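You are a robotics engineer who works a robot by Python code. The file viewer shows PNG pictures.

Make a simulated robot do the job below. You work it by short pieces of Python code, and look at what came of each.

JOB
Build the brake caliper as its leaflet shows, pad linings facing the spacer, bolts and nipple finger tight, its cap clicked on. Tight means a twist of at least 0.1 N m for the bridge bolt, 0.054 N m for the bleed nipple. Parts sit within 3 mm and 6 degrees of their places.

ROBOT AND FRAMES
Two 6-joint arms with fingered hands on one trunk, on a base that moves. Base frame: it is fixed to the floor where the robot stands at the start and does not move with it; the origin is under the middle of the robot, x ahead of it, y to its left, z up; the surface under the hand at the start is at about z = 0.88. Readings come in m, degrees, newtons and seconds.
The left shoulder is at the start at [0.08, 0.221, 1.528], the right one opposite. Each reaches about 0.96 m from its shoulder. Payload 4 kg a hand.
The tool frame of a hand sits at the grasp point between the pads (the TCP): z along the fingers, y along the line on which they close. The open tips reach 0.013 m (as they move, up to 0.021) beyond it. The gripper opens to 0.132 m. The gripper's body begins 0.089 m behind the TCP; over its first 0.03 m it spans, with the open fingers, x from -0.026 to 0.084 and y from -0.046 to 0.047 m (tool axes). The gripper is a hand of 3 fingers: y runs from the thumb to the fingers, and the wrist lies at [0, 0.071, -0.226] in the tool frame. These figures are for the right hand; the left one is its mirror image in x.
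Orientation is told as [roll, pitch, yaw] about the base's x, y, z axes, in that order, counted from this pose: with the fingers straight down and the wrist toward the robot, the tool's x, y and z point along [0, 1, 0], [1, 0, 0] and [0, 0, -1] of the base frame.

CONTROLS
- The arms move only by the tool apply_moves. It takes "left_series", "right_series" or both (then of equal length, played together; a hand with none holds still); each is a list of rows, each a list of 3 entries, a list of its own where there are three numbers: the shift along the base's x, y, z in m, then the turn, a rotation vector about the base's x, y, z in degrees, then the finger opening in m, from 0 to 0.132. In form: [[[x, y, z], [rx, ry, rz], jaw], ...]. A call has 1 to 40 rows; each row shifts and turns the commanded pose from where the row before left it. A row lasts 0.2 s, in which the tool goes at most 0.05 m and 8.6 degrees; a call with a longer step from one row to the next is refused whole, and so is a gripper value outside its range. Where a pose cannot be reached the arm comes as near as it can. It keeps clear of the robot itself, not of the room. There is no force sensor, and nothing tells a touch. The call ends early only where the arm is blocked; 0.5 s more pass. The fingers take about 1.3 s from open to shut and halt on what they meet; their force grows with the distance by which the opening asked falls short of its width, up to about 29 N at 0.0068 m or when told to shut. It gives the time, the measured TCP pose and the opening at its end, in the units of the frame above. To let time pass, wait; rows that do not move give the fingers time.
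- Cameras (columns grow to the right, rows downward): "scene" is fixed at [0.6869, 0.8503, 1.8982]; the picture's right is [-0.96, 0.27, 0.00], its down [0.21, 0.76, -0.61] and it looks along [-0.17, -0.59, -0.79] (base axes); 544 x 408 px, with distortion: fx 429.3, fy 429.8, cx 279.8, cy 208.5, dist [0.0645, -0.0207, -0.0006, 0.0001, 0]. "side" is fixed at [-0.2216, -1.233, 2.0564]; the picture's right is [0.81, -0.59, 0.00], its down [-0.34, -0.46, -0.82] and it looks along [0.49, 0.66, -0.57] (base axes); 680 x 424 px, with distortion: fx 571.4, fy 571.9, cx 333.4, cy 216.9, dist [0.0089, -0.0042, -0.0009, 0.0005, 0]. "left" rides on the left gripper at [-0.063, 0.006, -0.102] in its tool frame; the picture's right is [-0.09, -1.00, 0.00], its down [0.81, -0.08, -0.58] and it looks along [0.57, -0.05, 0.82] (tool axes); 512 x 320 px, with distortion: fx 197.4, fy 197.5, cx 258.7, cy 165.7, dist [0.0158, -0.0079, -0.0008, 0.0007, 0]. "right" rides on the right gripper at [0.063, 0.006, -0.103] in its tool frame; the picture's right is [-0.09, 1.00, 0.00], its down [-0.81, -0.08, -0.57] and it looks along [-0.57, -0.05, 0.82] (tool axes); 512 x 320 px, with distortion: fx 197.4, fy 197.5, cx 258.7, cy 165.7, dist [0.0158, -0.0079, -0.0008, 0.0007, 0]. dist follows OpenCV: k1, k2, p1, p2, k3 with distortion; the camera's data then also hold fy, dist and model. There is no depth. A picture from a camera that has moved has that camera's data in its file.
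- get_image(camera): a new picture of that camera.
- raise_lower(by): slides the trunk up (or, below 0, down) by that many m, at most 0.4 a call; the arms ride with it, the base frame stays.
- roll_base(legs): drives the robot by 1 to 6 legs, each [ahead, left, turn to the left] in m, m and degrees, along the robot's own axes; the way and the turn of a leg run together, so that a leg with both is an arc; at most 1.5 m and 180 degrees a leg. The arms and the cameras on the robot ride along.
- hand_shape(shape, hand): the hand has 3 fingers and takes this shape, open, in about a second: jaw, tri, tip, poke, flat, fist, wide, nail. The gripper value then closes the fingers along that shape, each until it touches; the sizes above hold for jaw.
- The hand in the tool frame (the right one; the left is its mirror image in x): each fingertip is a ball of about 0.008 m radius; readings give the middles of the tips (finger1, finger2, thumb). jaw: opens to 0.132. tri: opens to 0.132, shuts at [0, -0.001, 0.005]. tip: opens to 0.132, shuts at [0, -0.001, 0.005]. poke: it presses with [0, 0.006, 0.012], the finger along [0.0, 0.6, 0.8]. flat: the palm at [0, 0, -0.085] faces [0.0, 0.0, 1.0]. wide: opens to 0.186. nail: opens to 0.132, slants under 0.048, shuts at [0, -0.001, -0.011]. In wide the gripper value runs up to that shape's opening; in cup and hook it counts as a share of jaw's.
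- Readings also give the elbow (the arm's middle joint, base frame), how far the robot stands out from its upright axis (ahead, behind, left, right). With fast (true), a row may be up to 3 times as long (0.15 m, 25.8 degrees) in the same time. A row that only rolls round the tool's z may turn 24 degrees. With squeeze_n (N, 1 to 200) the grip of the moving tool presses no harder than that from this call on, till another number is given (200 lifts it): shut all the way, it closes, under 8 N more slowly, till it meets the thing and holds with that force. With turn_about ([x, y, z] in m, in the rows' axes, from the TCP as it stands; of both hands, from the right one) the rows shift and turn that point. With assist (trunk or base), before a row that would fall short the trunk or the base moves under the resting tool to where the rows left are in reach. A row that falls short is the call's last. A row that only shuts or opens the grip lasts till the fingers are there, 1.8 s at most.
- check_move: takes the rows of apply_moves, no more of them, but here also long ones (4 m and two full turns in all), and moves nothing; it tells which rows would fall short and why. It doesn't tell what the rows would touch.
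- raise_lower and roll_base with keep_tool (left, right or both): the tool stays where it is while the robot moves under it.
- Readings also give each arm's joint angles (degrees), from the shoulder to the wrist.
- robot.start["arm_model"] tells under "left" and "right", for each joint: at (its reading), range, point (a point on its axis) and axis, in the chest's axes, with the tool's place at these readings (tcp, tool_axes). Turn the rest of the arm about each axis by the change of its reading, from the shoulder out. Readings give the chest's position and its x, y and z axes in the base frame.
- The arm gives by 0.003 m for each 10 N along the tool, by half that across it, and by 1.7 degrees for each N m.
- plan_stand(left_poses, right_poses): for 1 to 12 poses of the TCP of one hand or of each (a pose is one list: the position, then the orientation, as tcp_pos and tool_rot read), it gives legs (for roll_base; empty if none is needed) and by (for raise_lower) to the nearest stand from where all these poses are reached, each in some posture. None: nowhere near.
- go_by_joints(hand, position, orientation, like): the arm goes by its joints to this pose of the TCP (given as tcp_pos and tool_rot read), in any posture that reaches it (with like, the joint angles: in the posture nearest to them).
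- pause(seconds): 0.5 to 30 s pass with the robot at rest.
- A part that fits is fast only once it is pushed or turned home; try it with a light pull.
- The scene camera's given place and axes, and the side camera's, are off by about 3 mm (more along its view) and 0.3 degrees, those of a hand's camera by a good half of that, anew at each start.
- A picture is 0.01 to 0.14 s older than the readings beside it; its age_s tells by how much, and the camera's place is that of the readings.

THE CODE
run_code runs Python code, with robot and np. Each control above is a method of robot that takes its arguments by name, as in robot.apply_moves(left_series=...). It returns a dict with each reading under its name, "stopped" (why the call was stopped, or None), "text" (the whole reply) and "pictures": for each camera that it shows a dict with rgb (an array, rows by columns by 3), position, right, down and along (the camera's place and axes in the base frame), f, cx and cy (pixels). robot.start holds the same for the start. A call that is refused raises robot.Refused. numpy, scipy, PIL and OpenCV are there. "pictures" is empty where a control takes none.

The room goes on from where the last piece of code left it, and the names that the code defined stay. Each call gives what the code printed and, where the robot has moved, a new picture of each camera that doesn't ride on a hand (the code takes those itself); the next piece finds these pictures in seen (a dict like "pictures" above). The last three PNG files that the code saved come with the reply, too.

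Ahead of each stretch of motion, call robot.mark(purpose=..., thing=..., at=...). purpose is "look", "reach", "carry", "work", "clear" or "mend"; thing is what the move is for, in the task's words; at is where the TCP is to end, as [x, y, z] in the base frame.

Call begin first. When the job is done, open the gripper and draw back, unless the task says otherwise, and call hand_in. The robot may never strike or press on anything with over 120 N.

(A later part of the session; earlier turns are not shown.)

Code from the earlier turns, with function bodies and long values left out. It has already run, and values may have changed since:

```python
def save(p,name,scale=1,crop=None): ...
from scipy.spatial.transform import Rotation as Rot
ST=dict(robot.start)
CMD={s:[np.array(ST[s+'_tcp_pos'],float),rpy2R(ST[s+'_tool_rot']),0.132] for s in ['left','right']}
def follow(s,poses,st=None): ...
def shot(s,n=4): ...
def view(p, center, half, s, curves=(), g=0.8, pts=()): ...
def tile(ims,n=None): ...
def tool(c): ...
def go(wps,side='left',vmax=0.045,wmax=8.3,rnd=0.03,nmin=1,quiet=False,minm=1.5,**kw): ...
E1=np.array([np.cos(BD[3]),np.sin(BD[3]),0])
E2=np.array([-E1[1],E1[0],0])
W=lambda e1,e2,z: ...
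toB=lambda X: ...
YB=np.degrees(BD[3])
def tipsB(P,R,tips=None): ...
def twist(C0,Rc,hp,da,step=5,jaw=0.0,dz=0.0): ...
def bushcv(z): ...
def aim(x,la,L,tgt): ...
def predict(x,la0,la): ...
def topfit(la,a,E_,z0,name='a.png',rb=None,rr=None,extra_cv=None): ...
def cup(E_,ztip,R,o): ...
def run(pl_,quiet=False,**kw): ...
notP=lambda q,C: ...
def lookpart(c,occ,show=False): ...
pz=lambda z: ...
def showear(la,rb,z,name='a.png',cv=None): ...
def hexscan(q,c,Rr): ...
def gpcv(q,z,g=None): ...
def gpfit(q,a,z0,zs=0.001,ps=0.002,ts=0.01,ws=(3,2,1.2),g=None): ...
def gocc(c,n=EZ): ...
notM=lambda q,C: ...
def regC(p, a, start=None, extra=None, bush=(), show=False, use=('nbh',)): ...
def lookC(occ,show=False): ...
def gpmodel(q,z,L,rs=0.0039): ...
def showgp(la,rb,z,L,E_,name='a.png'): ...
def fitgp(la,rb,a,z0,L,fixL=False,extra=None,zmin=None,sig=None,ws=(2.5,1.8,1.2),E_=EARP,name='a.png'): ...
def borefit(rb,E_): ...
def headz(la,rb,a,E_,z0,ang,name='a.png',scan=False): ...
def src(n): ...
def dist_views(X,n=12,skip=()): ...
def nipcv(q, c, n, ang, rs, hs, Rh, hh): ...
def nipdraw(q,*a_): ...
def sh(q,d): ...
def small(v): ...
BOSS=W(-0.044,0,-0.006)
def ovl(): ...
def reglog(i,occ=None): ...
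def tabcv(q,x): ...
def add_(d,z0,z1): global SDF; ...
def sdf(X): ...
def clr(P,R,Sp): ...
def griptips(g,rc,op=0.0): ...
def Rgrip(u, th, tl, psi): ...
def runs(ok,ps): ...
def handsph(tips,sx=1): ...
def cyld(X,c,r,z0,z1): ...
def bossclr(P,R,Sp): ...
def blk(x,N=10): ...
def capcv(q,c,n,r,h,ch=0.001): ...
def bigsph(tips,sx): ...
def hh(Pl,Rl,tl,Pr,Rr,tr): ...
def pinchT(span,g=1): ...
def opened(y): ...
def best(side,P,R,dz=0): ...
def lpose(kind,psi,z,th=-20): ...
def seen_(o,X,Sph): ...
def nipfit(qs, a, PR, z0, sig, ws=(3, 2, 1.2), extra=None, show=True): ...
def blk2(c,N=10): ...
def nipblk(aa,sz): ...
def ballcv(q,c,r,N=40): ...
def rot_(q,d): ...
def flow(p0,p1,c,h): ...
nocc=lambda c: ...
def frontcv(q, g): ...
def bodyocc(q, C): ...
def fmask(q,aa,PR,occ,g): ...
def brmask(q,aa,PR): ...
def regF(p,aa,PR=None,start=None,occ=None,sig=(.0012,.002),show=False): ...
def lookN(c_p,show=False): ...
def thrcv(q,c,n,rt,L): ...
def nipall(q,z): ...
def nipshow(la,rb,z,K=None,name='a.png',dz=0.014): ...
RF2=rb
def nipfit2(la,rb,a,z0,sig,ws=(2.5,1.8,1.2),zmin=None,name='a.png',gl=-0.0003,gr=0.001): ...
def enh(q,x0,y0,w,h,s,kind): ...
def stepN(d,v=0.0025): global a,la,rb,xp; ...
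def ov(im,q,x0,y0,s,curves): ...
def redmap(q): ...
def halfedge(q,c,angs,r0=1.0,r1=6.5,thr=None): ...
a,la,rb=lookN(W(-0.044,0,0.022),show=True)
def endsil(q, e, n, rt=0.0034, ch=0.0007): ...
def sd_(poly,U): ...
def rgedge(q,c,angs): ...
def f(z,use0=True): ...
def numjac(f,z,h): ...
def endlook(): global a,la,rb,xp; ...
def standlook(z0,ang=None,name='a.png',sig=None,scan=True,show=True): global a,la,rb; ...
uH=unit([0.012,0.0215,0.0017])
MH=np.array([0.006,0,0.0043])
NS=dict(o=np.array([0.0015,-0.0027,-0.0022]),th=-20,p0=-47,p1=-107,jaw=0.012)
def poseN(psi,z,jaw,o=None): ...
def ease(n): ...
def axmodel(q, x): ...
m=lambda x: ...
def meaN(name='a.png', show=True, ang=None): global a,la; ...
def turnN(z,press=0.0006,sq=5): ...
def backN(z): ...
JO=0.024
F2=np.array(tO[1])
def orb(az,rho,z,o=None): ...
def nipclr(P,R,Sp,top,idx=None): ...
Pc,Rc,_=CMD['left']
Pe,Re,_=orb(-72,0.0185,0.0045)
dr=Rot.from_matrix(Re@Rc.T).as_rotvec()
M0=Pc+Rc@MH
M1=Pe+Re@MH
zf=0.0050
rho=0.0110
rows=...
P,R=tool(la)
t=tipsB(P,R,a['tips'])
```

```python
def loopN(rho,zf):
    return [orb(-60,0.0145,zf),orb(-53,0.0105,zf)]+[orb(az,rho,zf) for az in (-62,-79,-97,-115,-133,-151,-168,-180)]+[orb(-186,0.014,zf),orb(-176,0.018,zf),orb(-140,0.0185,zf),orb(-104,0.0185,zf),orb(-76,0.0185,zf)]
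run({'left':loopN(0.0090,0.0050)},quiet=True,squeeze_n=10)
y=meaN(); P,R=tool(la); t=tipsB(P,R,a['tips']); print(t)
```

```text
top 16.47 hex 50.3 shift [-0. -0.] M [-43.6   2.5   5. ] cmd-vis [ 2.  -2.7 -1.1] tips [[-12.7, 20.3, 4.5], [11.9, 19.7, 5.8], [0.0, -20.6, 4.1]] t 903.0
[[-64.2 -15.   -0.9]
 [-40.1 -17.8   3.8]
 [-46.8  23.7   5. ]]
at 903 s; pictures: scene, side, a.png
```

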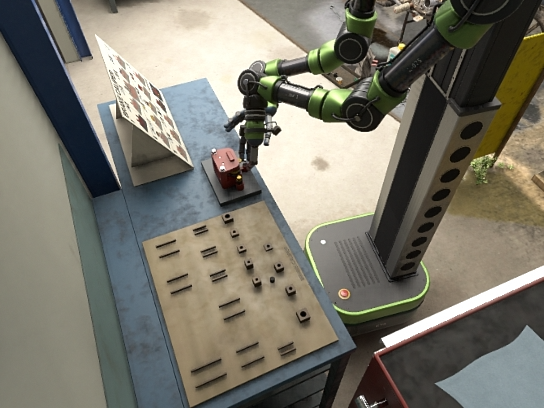

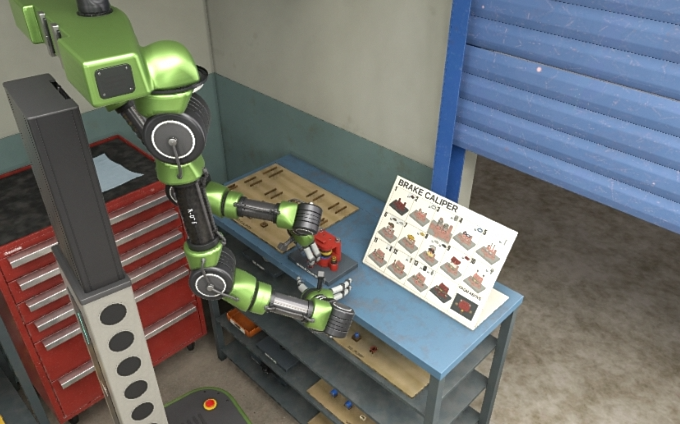

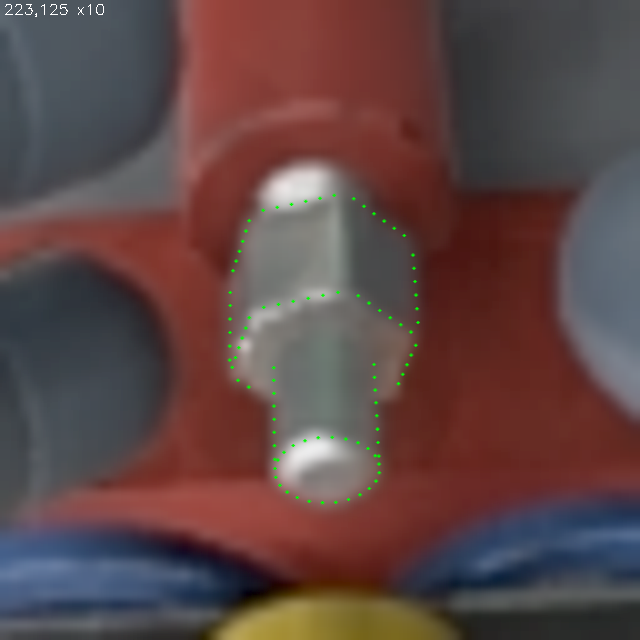

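```python
NS['top']=0.0164; NS['o']=np.array([0.0015,-0.0028,-0.0014])
run({'left':loopN(0.0076,0.0048)*2},quiet=True,squeeze_n=14)
NS['top']=0.0154
y=meaN(); P,R=tool(la); t=tipsB(P,R,a['tips']); print(t)
```

```text
top 15.63 hex 46.2 shift [-0. -0.] M [-43.6   2.5   6.2] cmd-vis [ 2.2 -2.5 -2.3] tips [[-12.7, 20.3, 4.5], [12.1, 19.1, 4.5], [0.0, -20.6, 4.1]] t 909.6
[[-64.1 -15.    0.3]
 [-40.1 -17.2   6.4]
 [-46.7  23.8   6.2]]
at 910 s; pictures: scene, side, a.png
```

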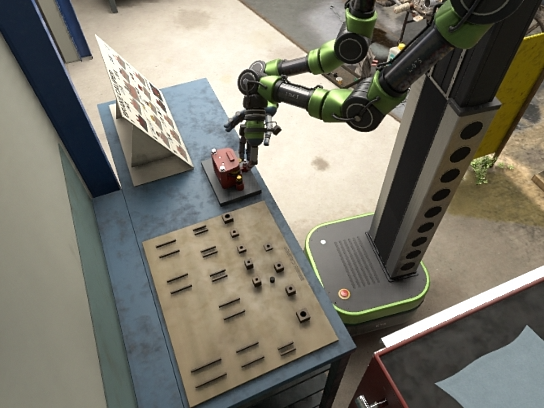

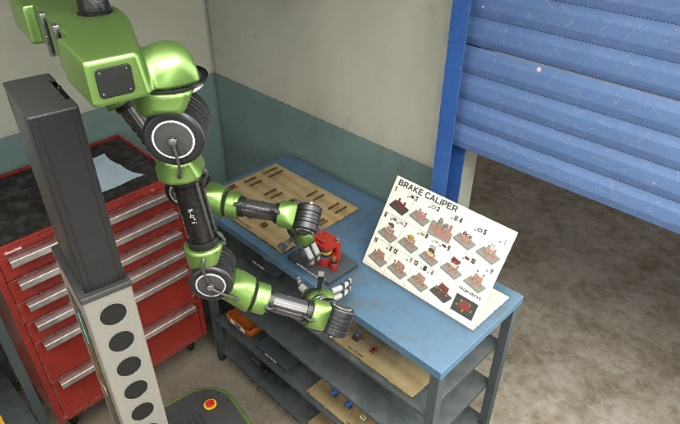

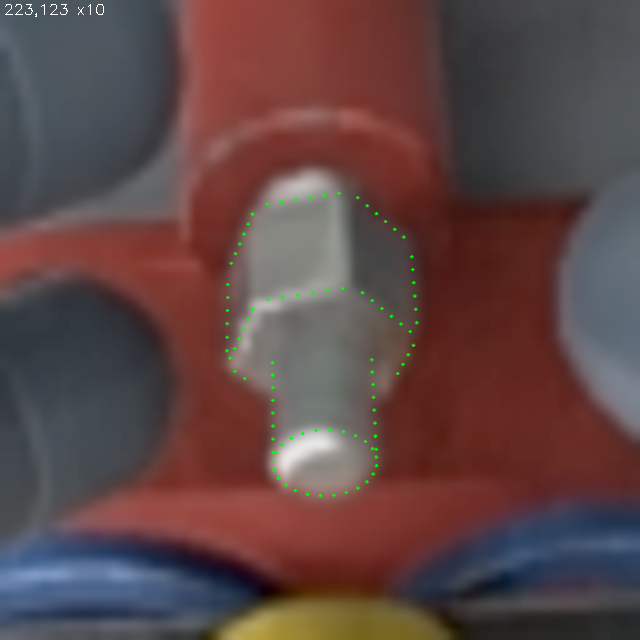

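```python
NS['top']=y[0]; NS['o']=np.array([0.0017,-0.0028,-0.0018]); ims=[]
for k in range(3):
    t0=NS['top']
    run({'left':loopN(0.0074,0.0037)*2},quiet=True,squeeze_n=14)
    NS['top']=t0-0.0008
    y=meaN(show=False); ims.append(NS['im']); NS['top']=y[0]
    if t0-y[0]<0.0003 or y[0]<0.0128: break
save(tile(ims),'a.png')
```

```text
top 14.77 hex 59.0 shift [ 0.  -0.1] M [-43.8   1.    4.3] cmd-vis [ 2.4 -1.  -1.8] tips [[-12.7, 20.3, 4.5], [11.6, 20.2, 5.4], [0.0, -20.6, 4.1]] t 916.3
  top 14.21 hex 0.7 shift [-0.1 -0.1] M [-43.2   1.6   4.7] cmd-vis [ 1.9 -1.7 -2.2] tips [[-12.7, 20.3, 4.5], [11.6, 20.2, 5.4], [0.0, -20.6, 4.1]] t 922.9
  top 13.59 hex 2.8 shift [-0.1 -0.1] M [-43.3   1.7   4.5] cmd-vis [ 2.  -1.7 -2. ] tips [[-12.7, 20.3, 4.5], [11.6, 20.2, 5.4], [0.0, -20.6, 4.1]] t 929.5
at 929 s; pictures: scene, side, a.png
```

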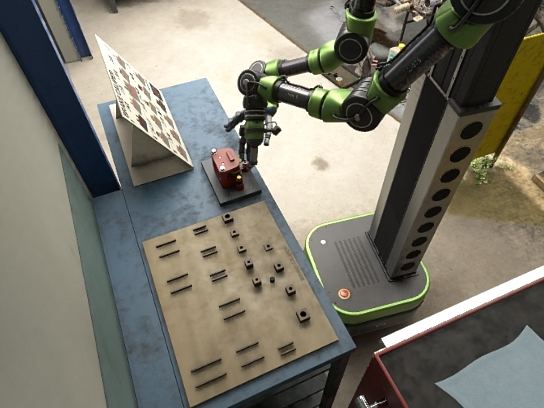

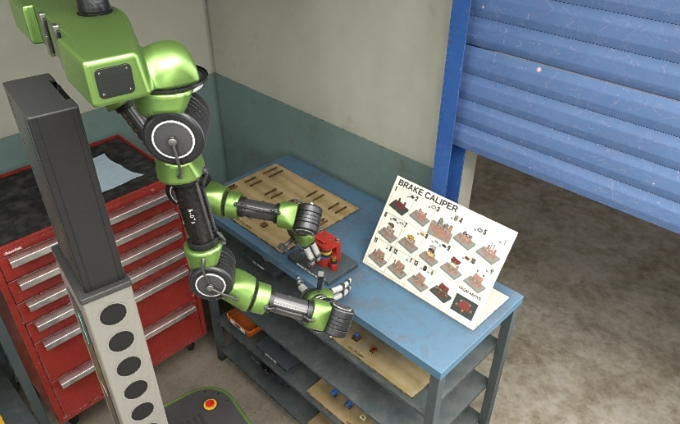

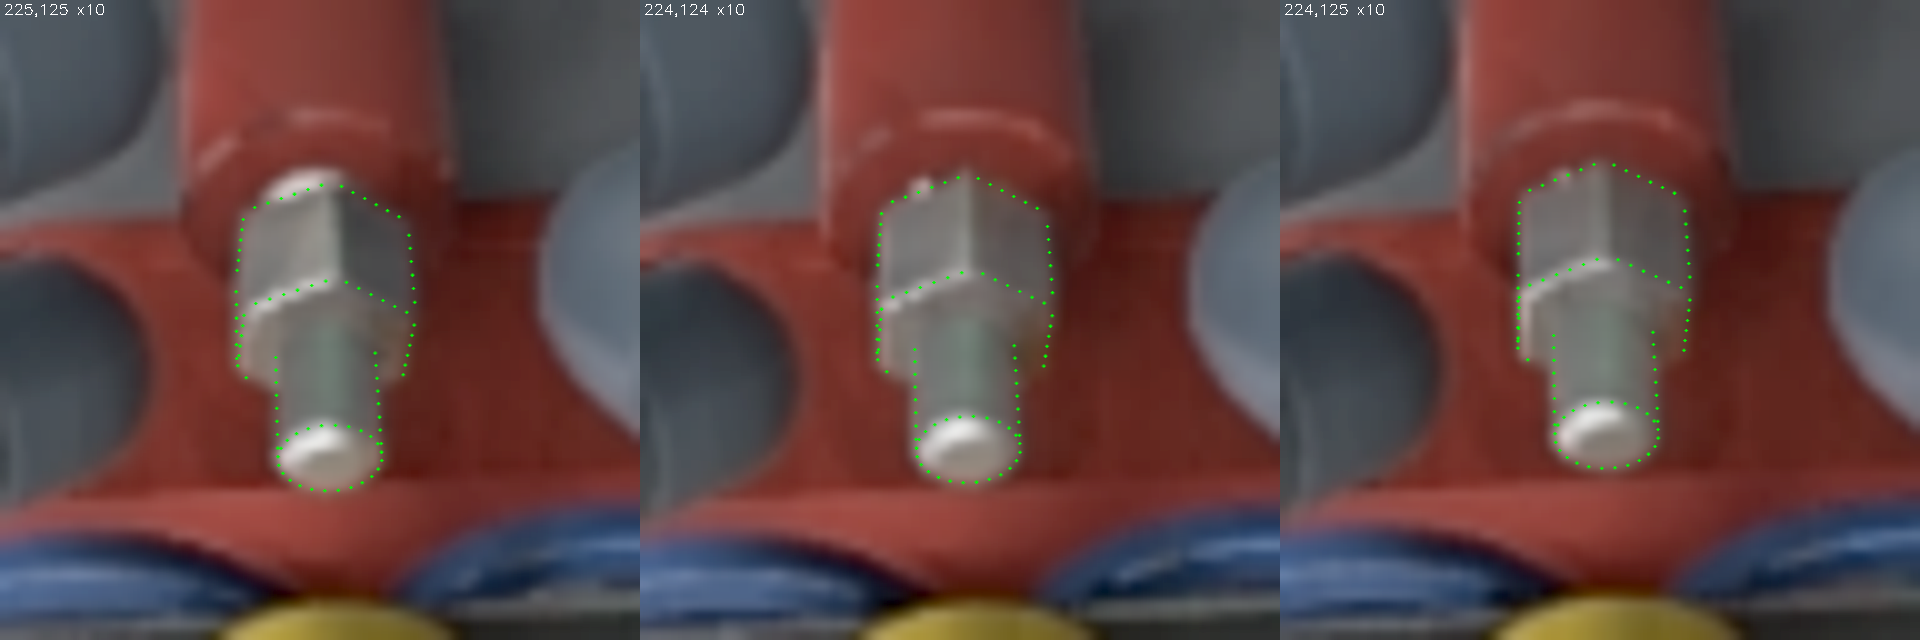

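```python
NS['o']=np.array([0.0019,-0.0022,-0.0021]); ims=[]
for k in range(2):
    t0=NS['top']
    run({'left':loopN(0.0070,0.0034)*2},quiet=True,squeeze_n=14)
    NS['top']=t0-0.0005
    y=meaN(show=False); ims.append(NS['im']); NS['top']=y[0]
    if t0-y[0]<0.00035: break
b=shot('right',16); rb=dict(RF2,rgb=b['rgb'],f32=b['f32'])
save(tile(ims+[view(rb,BOSS+[0,0,0.008],(20,20),16,[],g=0.7)]),'a.png')
```

```text
top 13.16 hex 2.7 shift [-0.1 -0. ] M [-42.4   1.    3.2] cmd-vis [ 1.2 -0.6 -1.3] tips [[-12.7, 20.3, 4.5], [11.6, 20.2, 5.4], [0.0, -20.6, 4.1]] t 935.9
  top 12.78 hex 22.4 shift [-0.1 -0.2] M [-43.1   1.7   2.9] cmd-vis [ 2.  -1.2 -1. ] tips [[-12.7, 20.3, 4.5], [11.6, 20.2, 5.4], [0.0, -20.6, 4.1]] t 942.3
at 942 s; pictures: scene, side, a.png
```

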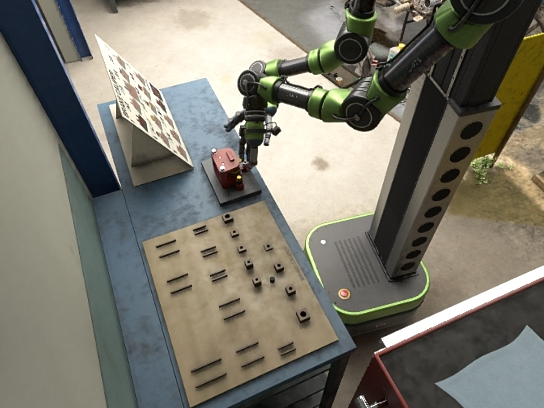

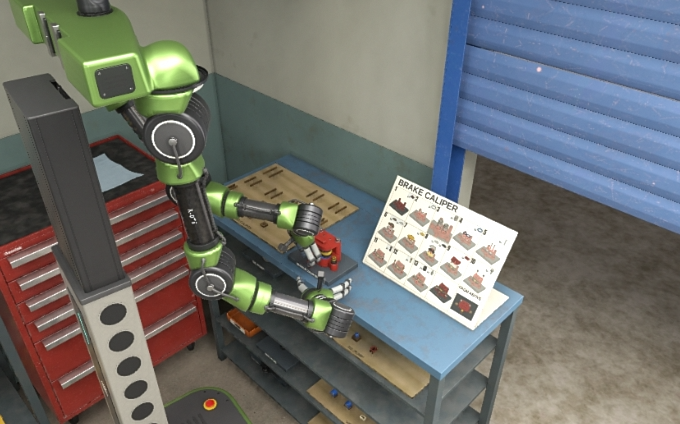

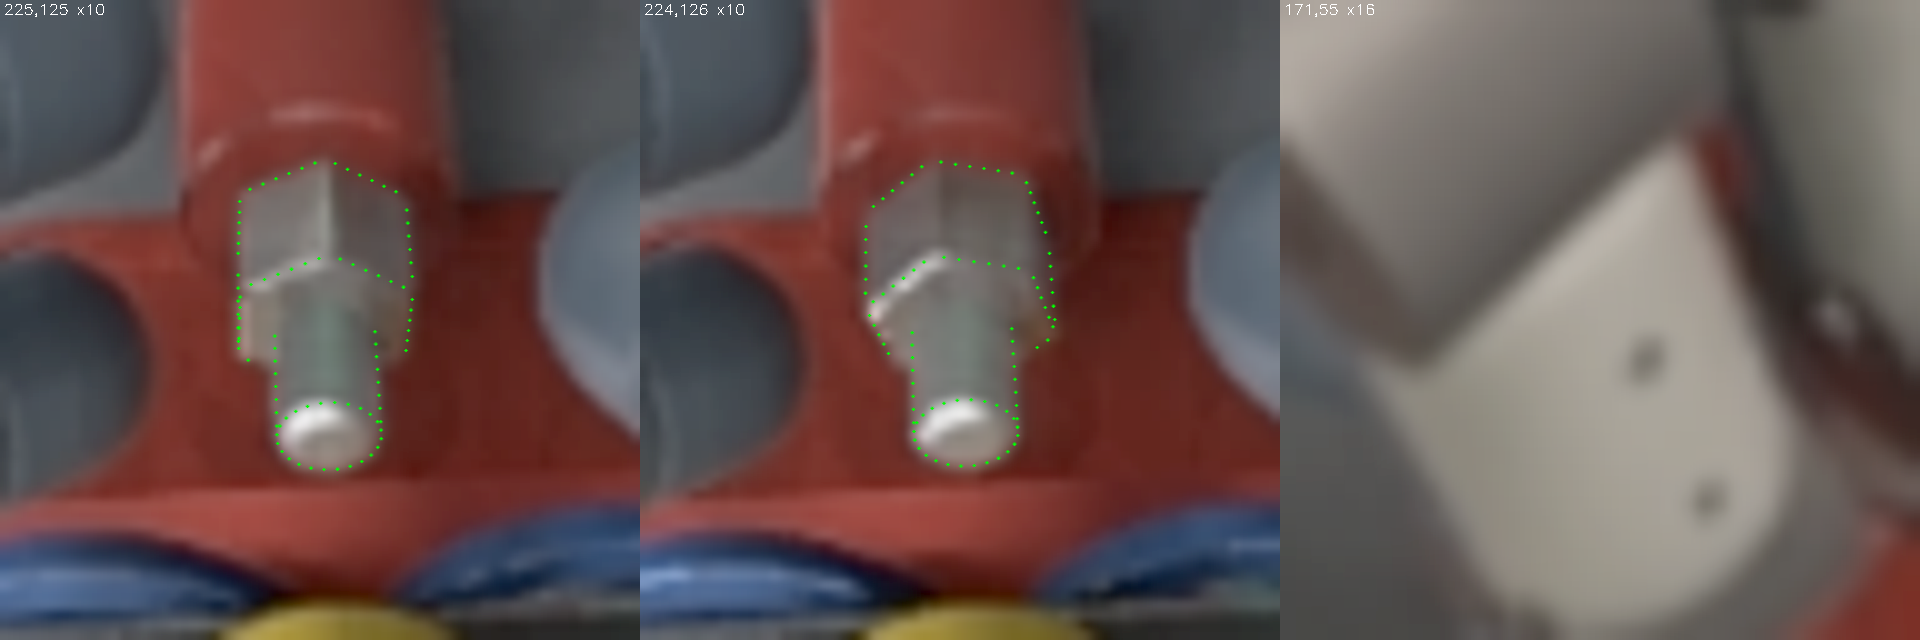

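```python
NS.update(th=-15,o=np.array([0.0016,-0.0022,-0.0014]),hex=22.4)
Pe,Re,_=poseN(-63,0.0018,0.012); Pc,Rc,_=CMD['left']
print([round(clr(*poseN(p,0.002,0,np.zeros(3))[:2],handsph(opened(0.0145)))[0]*1e3,1) for p in (-63,-90,-95,-100)])
go([(Pe+[0,0,0.0008],Re,0.024,0.004),(Pe,Re,0.012,0.002)],rnd=0,quiet=True)
y=meaN(); P,R=tool(la); print(tipsB(P,R,a['tips']))
```

```text
[np.float64(13.0), np.float64(7.8), np.float64(4.7), np.float64(1.7)]
  top 12.85 hex 20.6 shift [ 0.  -0.1] M [-43.4  -1.3   1. ] cmd-vis [ 0.9 -1.  -0.5] tips [[-12.4, 14.3, 5.8], [12.4, 12.9, 5.3], [0.0, -13.7, 4.2]] t 943.3
[[-63.  -11.7  -6.3]
 [-39.4 -15.1   0.7]
 [-46.7  13.3   0.5]]
at 943 s; pictures: scene, side, a.png
```

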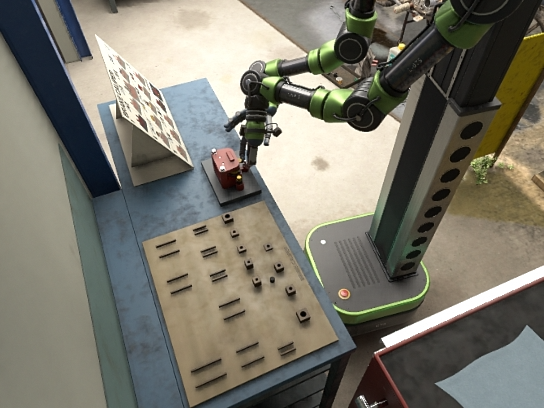

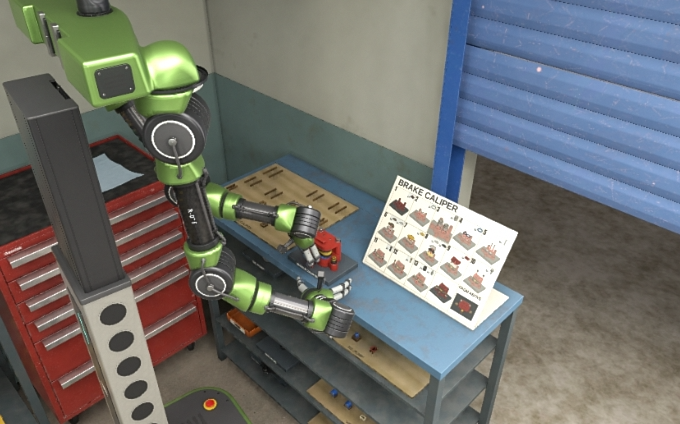

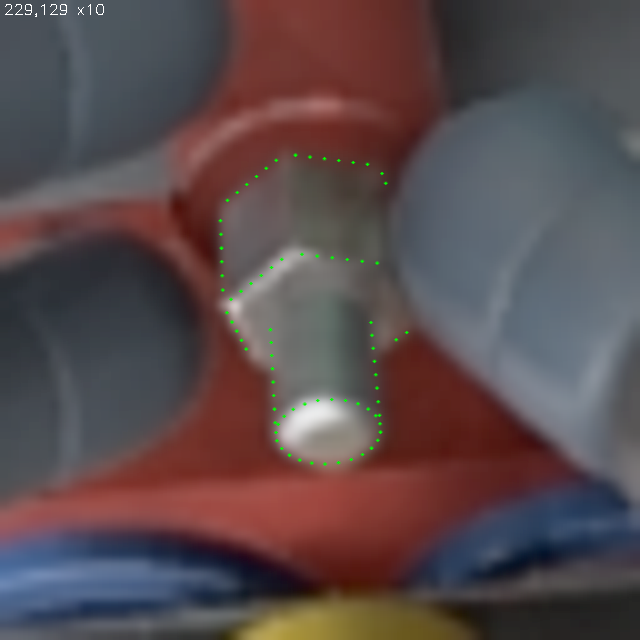

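```python
Pc,Rc,_=CMD['left']; d=E2*0.0012-E1*0.0004+[0,0,0.0015]
run({'left':[[Pc+d,Rc,0.012],[Pc+d,Rc,0.0]]},quiet=True,squeeze_n=7)
y=meaN(); P,R=tool(la); t=tipsB(P,R,a['tips']); print(t,'radii',np.hypot(t[:,0]+44,t[:,1]))
```

```text
top 12.66 hex 15.4 shift [-0.  -0.6] M [-44.3  -0.6   2.9] cmd-vis [ 1.2 -0.4 -1. ] tips [[-11.7, 3.4, 3.6], [11.7, 10.0, 5.6], [-0.1, -11.0, 2.7]] t 944.7
[[-61.8  -0.5  -1.2]
 [-40.4 -11.5   2.4]
 [-48.5  11.3   3.7]] radii [17.807  12.0503 12.1631]
at 945 s; pictures: scene, side, a.png
```

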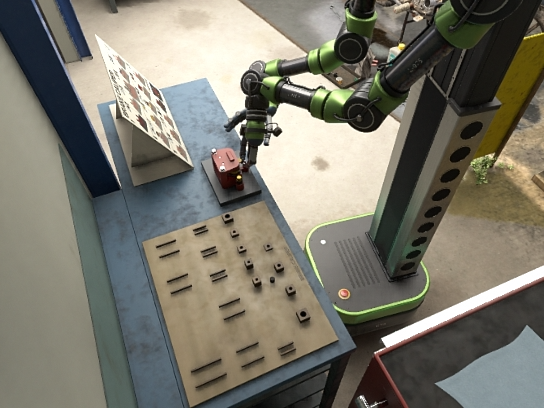

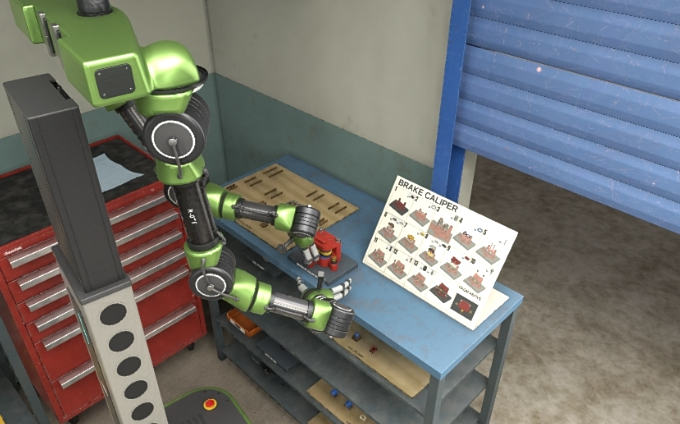

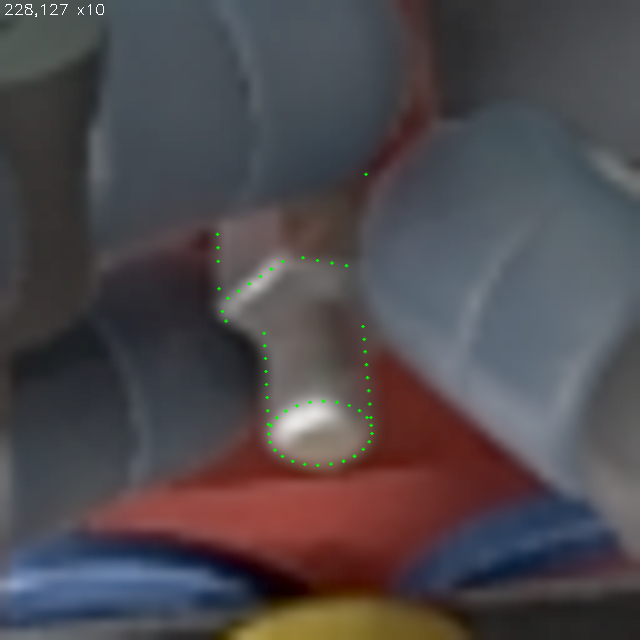

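```python
Pc,Rc,_=CMD['left']; P,R=tool(la); hpN=R.T@(W(-0.044,0,0.003)-P); C0=Pc+Rc@hpN+[0,0,-0.002]
run({'left':[[Pc+[0,0,-0.002],Rc,0.0],[Pc+[0,0,-0.002],Rc,0.0]]},quiet=True)
rows=[[Pc+[0,0,-0.002],Rc,0.0]]+twist(C0,Rc,hpN,-30,step=5)
run({'left':rows},quiet=True,squeeze_n=18)
y=meaN(); P,R=tool(la); t=tipsB(P,R,a['tips']); print(t,'radii',np.hypot(t[:,0]+44,t[:,1]),'az',np.degrees(np.arctan2(t[:,1],t[:,0]+44))+YB)
```

```text
top 12.66 hex 44.9 shift [-0.  -0.3] M [-41.7  -0.8   2.1] cmd-vis [-1.6 -0.4 -2.1] tips [[-11.7, -1.7, 0.6], [11.7, 10.0, 5.6], [0.2, -10.3, 3.4]] t 947.4
[[-54.4  12.2   0.9]
 [-43.7 -12.2   1.7]
 [-39.5  10.8   2.1]] radii [16.0312 12.2037 11.7   ] az [138.8322 -80.2054  75.7661]
at 947 s; pictures: scene, side, a.png
```

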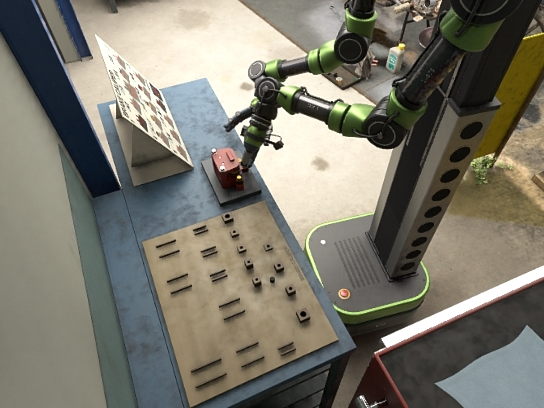

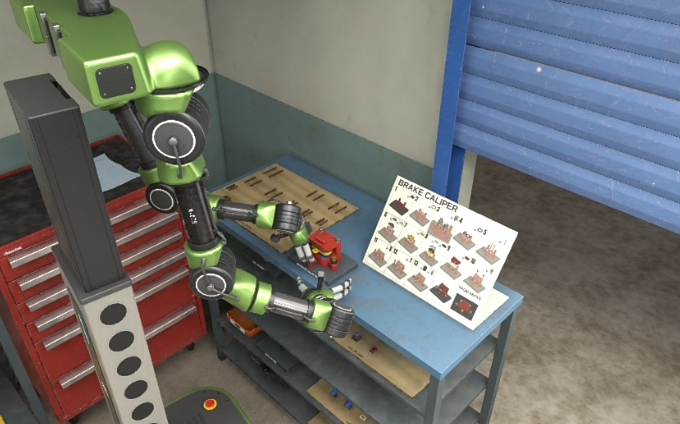

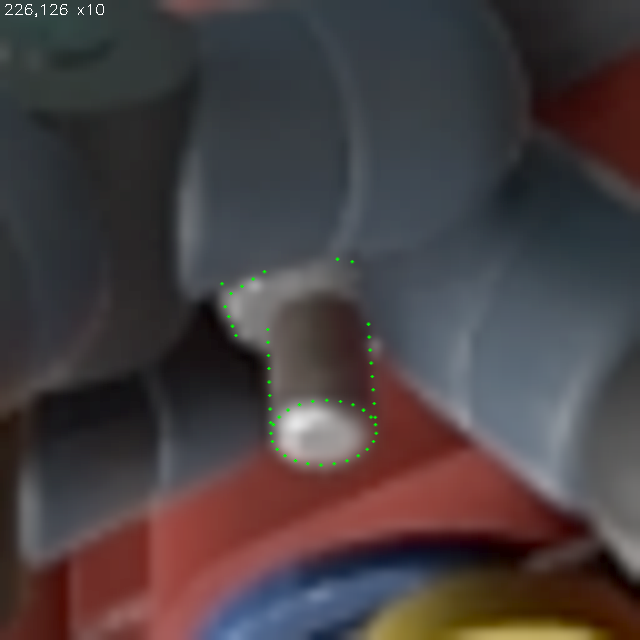

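```python
Pc,Rc,_=CMD['left']
run({'left':[[Pc+[0,0,0.001],Rc,0.012]]},quiet=True)
y=meaN(); P,R=tool(la); t=tipsB(P,R,a['tips']); print(t)
```

```text
top 12.58 hex 49.4 shift [-0.  -0.5] M [-45.1  -0.4   2.1] cmd-vis [ 1.8 -0.4 -1.2] tips [[-11.3, 2.5, 0.4], [11.8, 12.8, 6.3], [-0.8, -13.8, 2.9]] t 948.4
[[-60.2   9.3   1.2]
 [-48.7 -14.    0.8]
 [-41.4  14.6   2.6]]
at 948 s; pictures: scene, side, a.png
```

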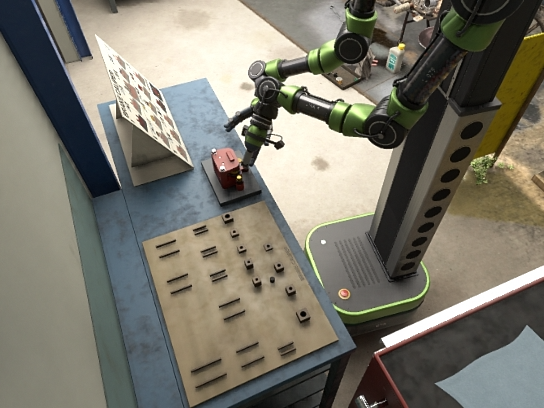

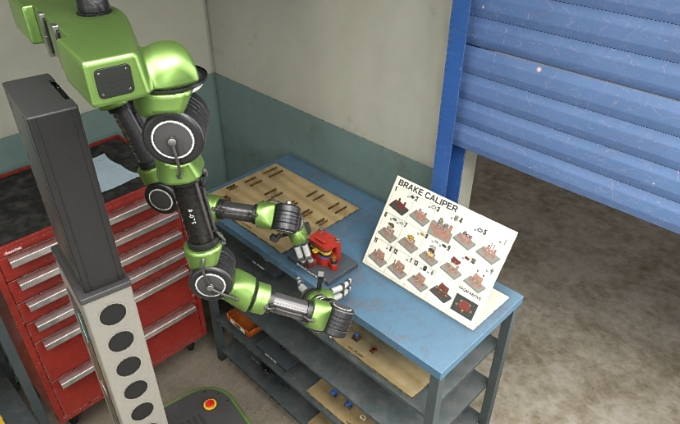

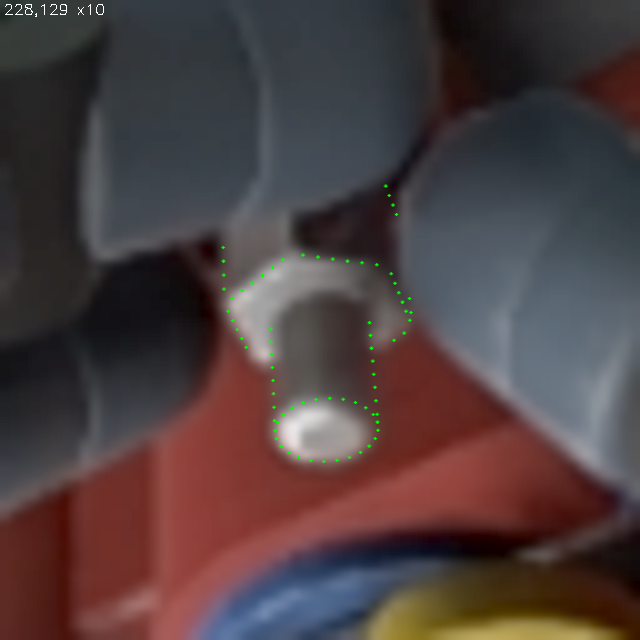

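```python
NS.update(th=-15,p0=-50,p1=-96,o=np.array([0.0013,-0.0008,-0.0013]),top=0.0126); zN=0.0020
def psinow(): return np.degrees(np.arctan2(*(CMD['left'][1]@uH)[[1,0]]))
def backN(z,p0=None):
    p=psinow(); p0=NS['p0'] if p0 is None else p0; n=max(4,int(np.ceil(abs(p0-p)/8))+1)
    rows=[poseN(p+(p0-p)*t,z+0.0008*np.sin(np.pi*t),NS['jaw']) for t in ease(n)]
    assert follow('left',rows)[0]>2
    run({'left':rows},quiet=True)
print(robot.get_image(camera='left').get('left_fingertips'))
backN(zN); y=meaN(); P,R=tool(la); print(tipsB(P,R,a['tips']))
```

```text
None
  top 12.77 hex 47.7 shift [ 0.  -0.2] M [-44.   -0.4   2.5] cmd-vis [ 1.2 -0.4 -1.8] tips [[-11.6, 12.7, 5.3], [11.4, 13.7, 5.0], [-0.4, -14.9, 4.3]] t 950.3
[[-60.2 -13.4  -3.9]
 [-38.  -13.9   2.2]
 [-50.9  14.3   1.9]]
at 950 s; pictures: scene, side, a.png
```

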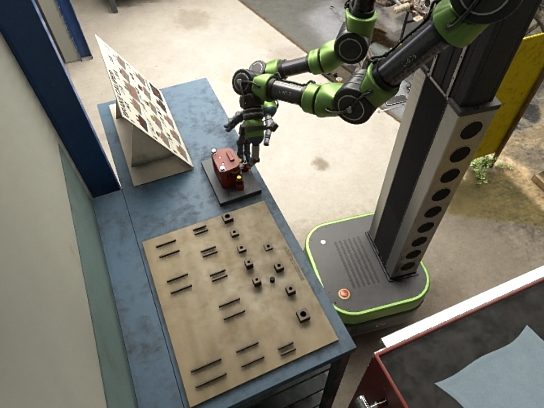

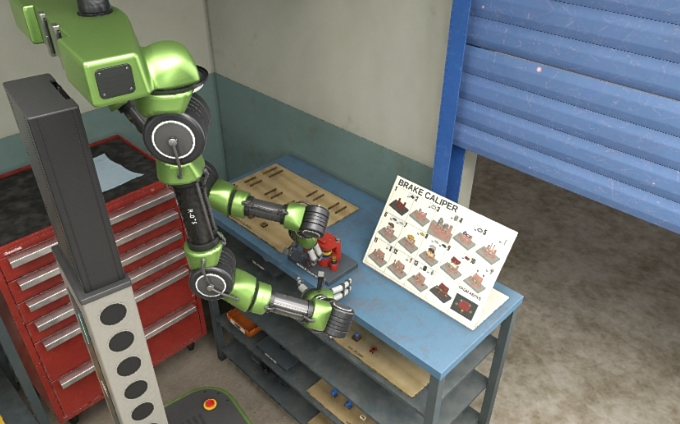

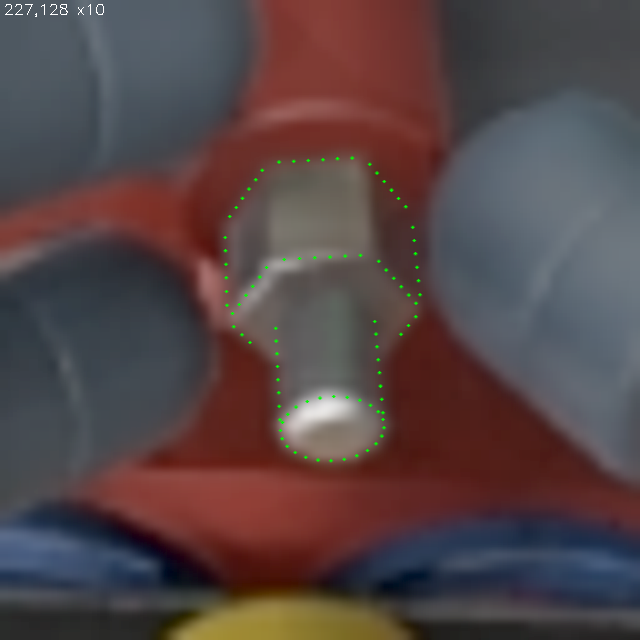

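```python
def turnN(z,sq,p1=None,step=6.5,press=0.0008):
    p=psinow(); p1=NS['p1'] if p1 is None else p1; n=int(np.ceil(abs(p1-p)/step))+1; P0,R0_,_=poseN(p,z,0)
    rows=[[P0,R0_,0.0]]+[poseN(p+(p1-p)*t,z-press,0.0) for t in ease(n)]
    run({'left':rows},quiet=True,squeeze_n=sq); print('held',np.round(np.array(ST['left_fingertips'])*1e3,1).tolist())
def openN():
    Pc,Rc,_=CMD['left']; run({'left':[[Pc+[0,0,0.0008],Rc,NS['jaw']]]},quiet=True)
NS['o']=np.array([0.0013,-0.0005,-0.0016]); h0=y[1]%60
turnN(0.0017,13); openN(); y=meaN(); print('turned',round((h0-y[1])%60,1))
```

```text
held [[-12.6, 0.6, 2.2], [12.1, 9.8, 6.0], [-0.5, -8.1, 2.4]]
  top 12.46 hex 11.1 shift [-0.1 -0.4] M [-44.6  -0.1   1. ] cmd-vis [ 1.9 -0.3 -0.9] tips [[-12.7, 13.1, 5.3], [12.0, 13.0, 5.2], [-0.4, -15.6, 4.3]] t 954.1
turned 36.6
at 954 s; pictures: scene, side, a.png
```

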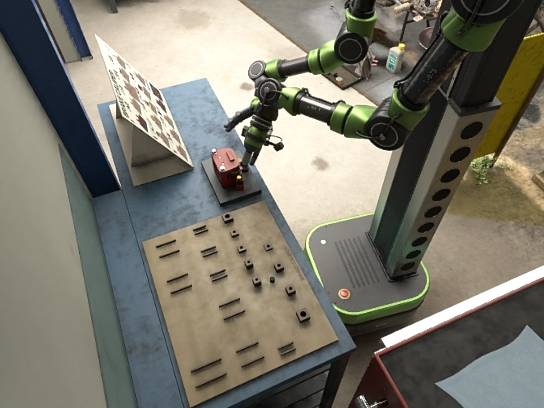

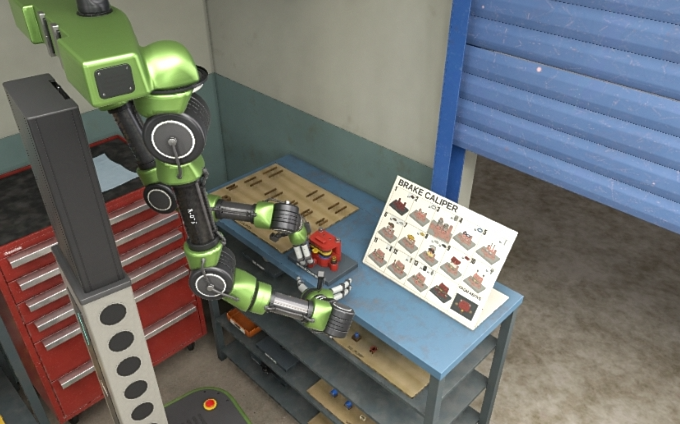

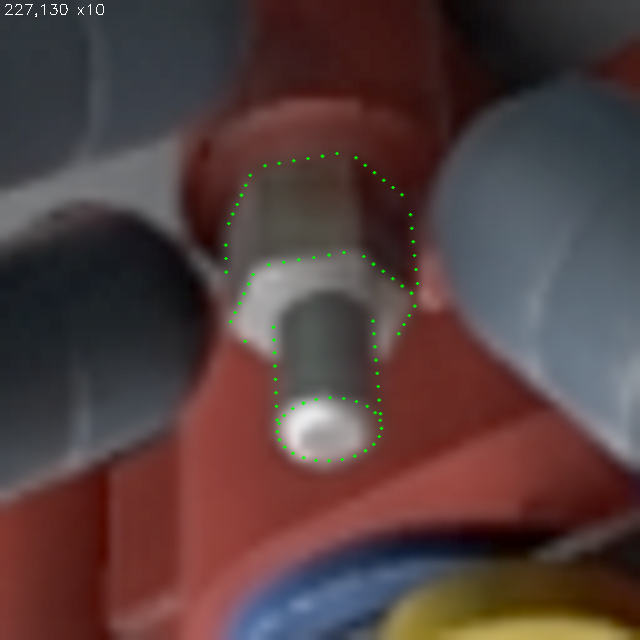

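```python
ims=[]
for k in range(3):
    backN(0.0020); y=meaN(show=False); h0=y[1]%60; P,R=tool(la)
    if np.linalg.norm((toB(P+R@MH)-[-0.044,0,0.002]))>0.0022: print('off'); break
    turnN(0.0019,13); openN(); y=meaN(show=False); ims.append(NS['im']); tn=(h0-y[1]+8)%60-8; print('turned',round(tn,1)); NS['top']=y[0]
    if tn<24: break
save(tile(ims),'a.png')
```

```text
top 12.59 hex 12.4 shift [-0.1 -0.1] M [-43.4   0.    1.7] cmd-vis [ 0.8 -0.6 -1.3] tips [[-12.7, 13.1, 5.3], [12.0, 13.0, 5.2], [0.2, -15.2, 3.8]] t 956.1
held [[-12.2, -0.1, 2.7], [11.7, 9.3, 4.8], [-0.2, -8.7, 1.9]]
  top 12.65 hex 59.6 shift [-0.4 -0.5] M [-43.9   0.2   1.3] cmd-vis [ 1.2 -0.7 -0.9] tips [[-12.2, 14.8, 4.7], [12.1, 14.3, 5.6], [0.9, -15.5, 3.9]] t 959.9
turned 12.8
at 960 s; pictures: scene, side, a.png
```

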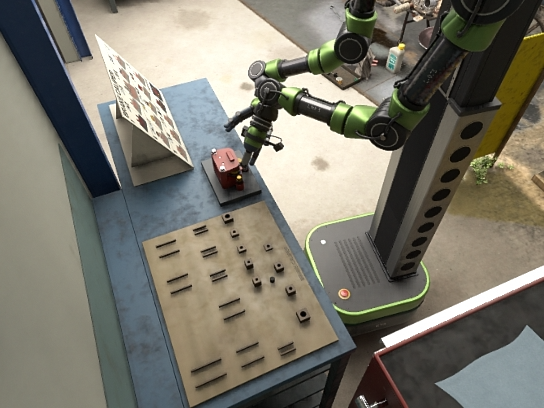

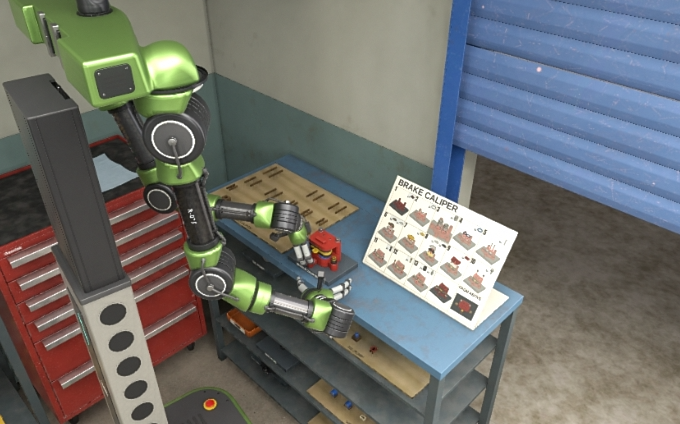

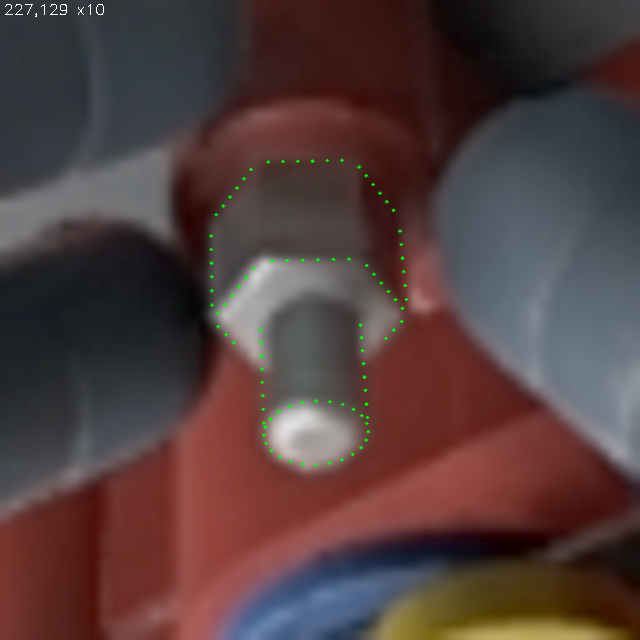

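```python
NS['o']=np.array([0.0011,-0.0006,-0.0012])
backN(0.0018,p0=-49); y=meaN(show=False); h0=y[1]%60; im0=NS['im']
turnN(0.0017,20,p1=-73,step=5); openN(); y=meaN(show=False); tn=(h0-y[1]+8)%60-8; print('turned',round(tn,1))
save(tile([im0,NS['im']]),'a.png')
```

```text
top 12.58 hex 59.2 shift [-0.  -0.2] M [-43.9   0.3   2.5] cmd-vis [ 1.  -0.9 -1.9] tips [[-12.2, 14.8, 4.7], [12.1, 14.3, 5.6], [0.0, -14.7, 4.1]] t 961.9
held [[-11.7, -1.2, -0.4], [11.6, 11.5, 5.8], [0.3, -7.8, 2.8]]
  top 12.36 hex 59.8 shift [-0.1 -0.4] M [-43.2  -0.2   1.6] cmd-vis [ 0.3 -0.5 -1.1] tips [[-12.4, 1.7, 0.6], [11.3, 15.0, 5.4], [0.5, -13.0, 3.1]] t 965.1
turned -0.5
at 965 s; pictures: scene, side, a.png
```

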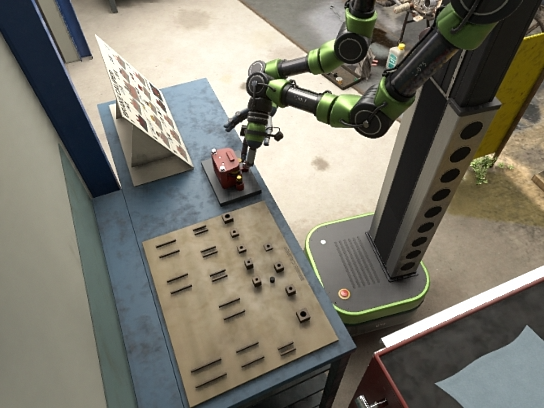

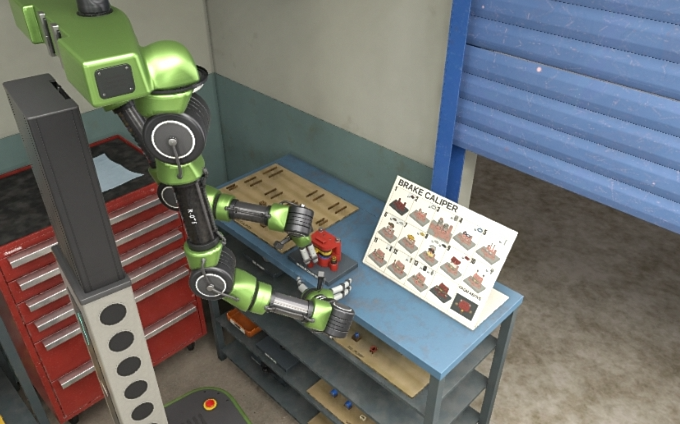

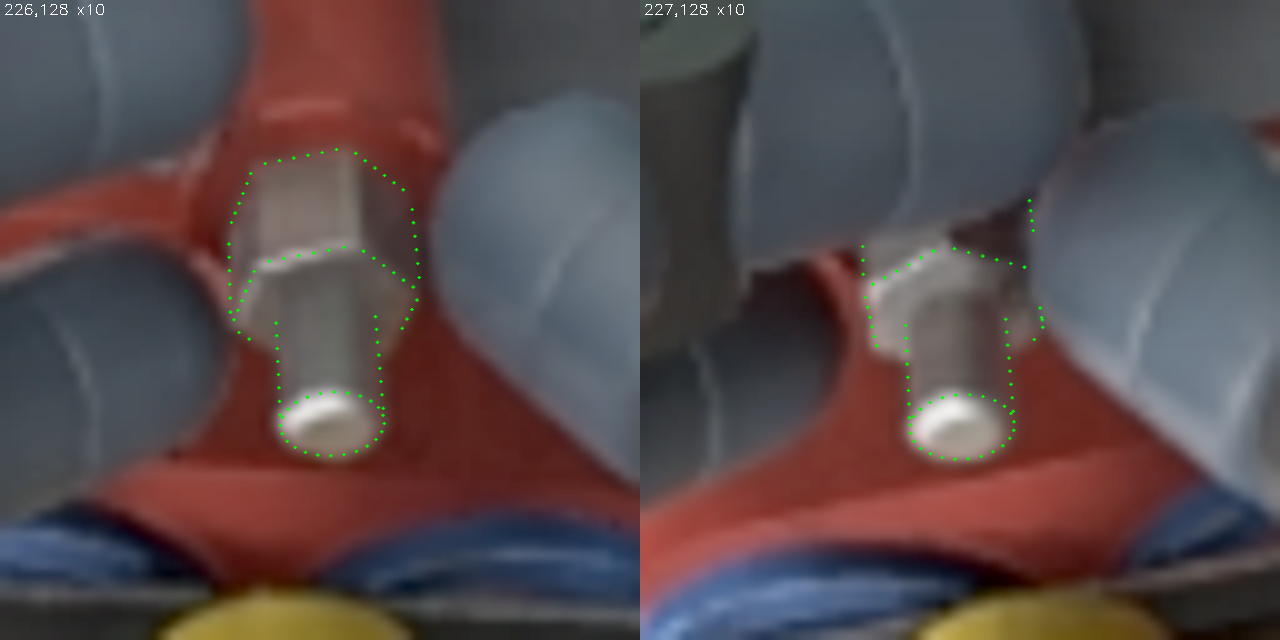

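```python
backN(0.0012,p0=-48.5); y=meaN(show=False); h0=y[1]%60; im0=NS['im']
P0,R0_,_=poseN(psinow(),0.0012,0)
run({'left':[[P0,R0_,0.0]]},quiet=True,squeeze_n=8); print(ST['left_fingertips'])
turnN(0.0008,29,p1=-76,step=4.5,press=0.0012); ya=meaN(show=False); im1=NS['im']; P,R=tool(la); t=tipsB(P,R,a['tips']); print(t,'radii',np.hypot(t[:,0]+44,t[:,1]),'az',np.degrees(np.arctan2(t[:,1],t[:,0]+44))+YB)
Pc,Rc,_=CMD['left']; run({'left':[[Pc+[0,0,0.002],Rc,0.02]]},quiet=True)
y=meaN(show=False); tn=(h0-y[1]+8)%60-8; print('turned',round(tn,1))
save(tile([im0,im1,NS['im']]),'a.png')
```

```text
top 12.56 hex 50.2 shift [-0.  -0.5] M [-44.3  -0.2   0.8] cmd-vis [ 1.3 -0.3 -0.8] tips [[-12.4, 1.7, 0.6], [11.3, 15.0, 5.4], [0.5, -13.0, 3.1]] t 966.5
[[-0.0121, 0.0046, 0.0035], [0.0123, 0.0111, 0.0061], [0.0, -0.0124, 0.0033]]
held [[-12.0, -4.8, -0.3], [12.5, 10.7, 4.8], [-0.2, -9.0, 1.8]]
  top 12.44 hex 41.3 shift [ 0.  -0.5] M [-41.1   0.8   0.5] cmd-vis [-1.6 -1.8 -2. ] tips [[-12.0, -4.8, -0.3], [12.5, 10.7, 4.8], [-0.2, -9.0, 1.8]] t 970.3
[[-56.3  12.5   0.4]
 [-39.4 -11.6   1. ]
 [-43.7  11.6   1.8]] radii [17.5368 12.4788 11.6039] az [142.9239 -59.9831  96.9045]
  top 12.34 hex 51.5 shift [-0.  -0.6] M [-44.   -0.2   1.9] cmd-vis [ 1.  -0.4 -1.4] tips [[-11.7, 1.3, 1.0], [12.1, 15.8, 5.9], [-0.6, -13.4, 1.3]] t 971.1
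turned -1.3
at 971 s; pictures: scene, side, a.png
```

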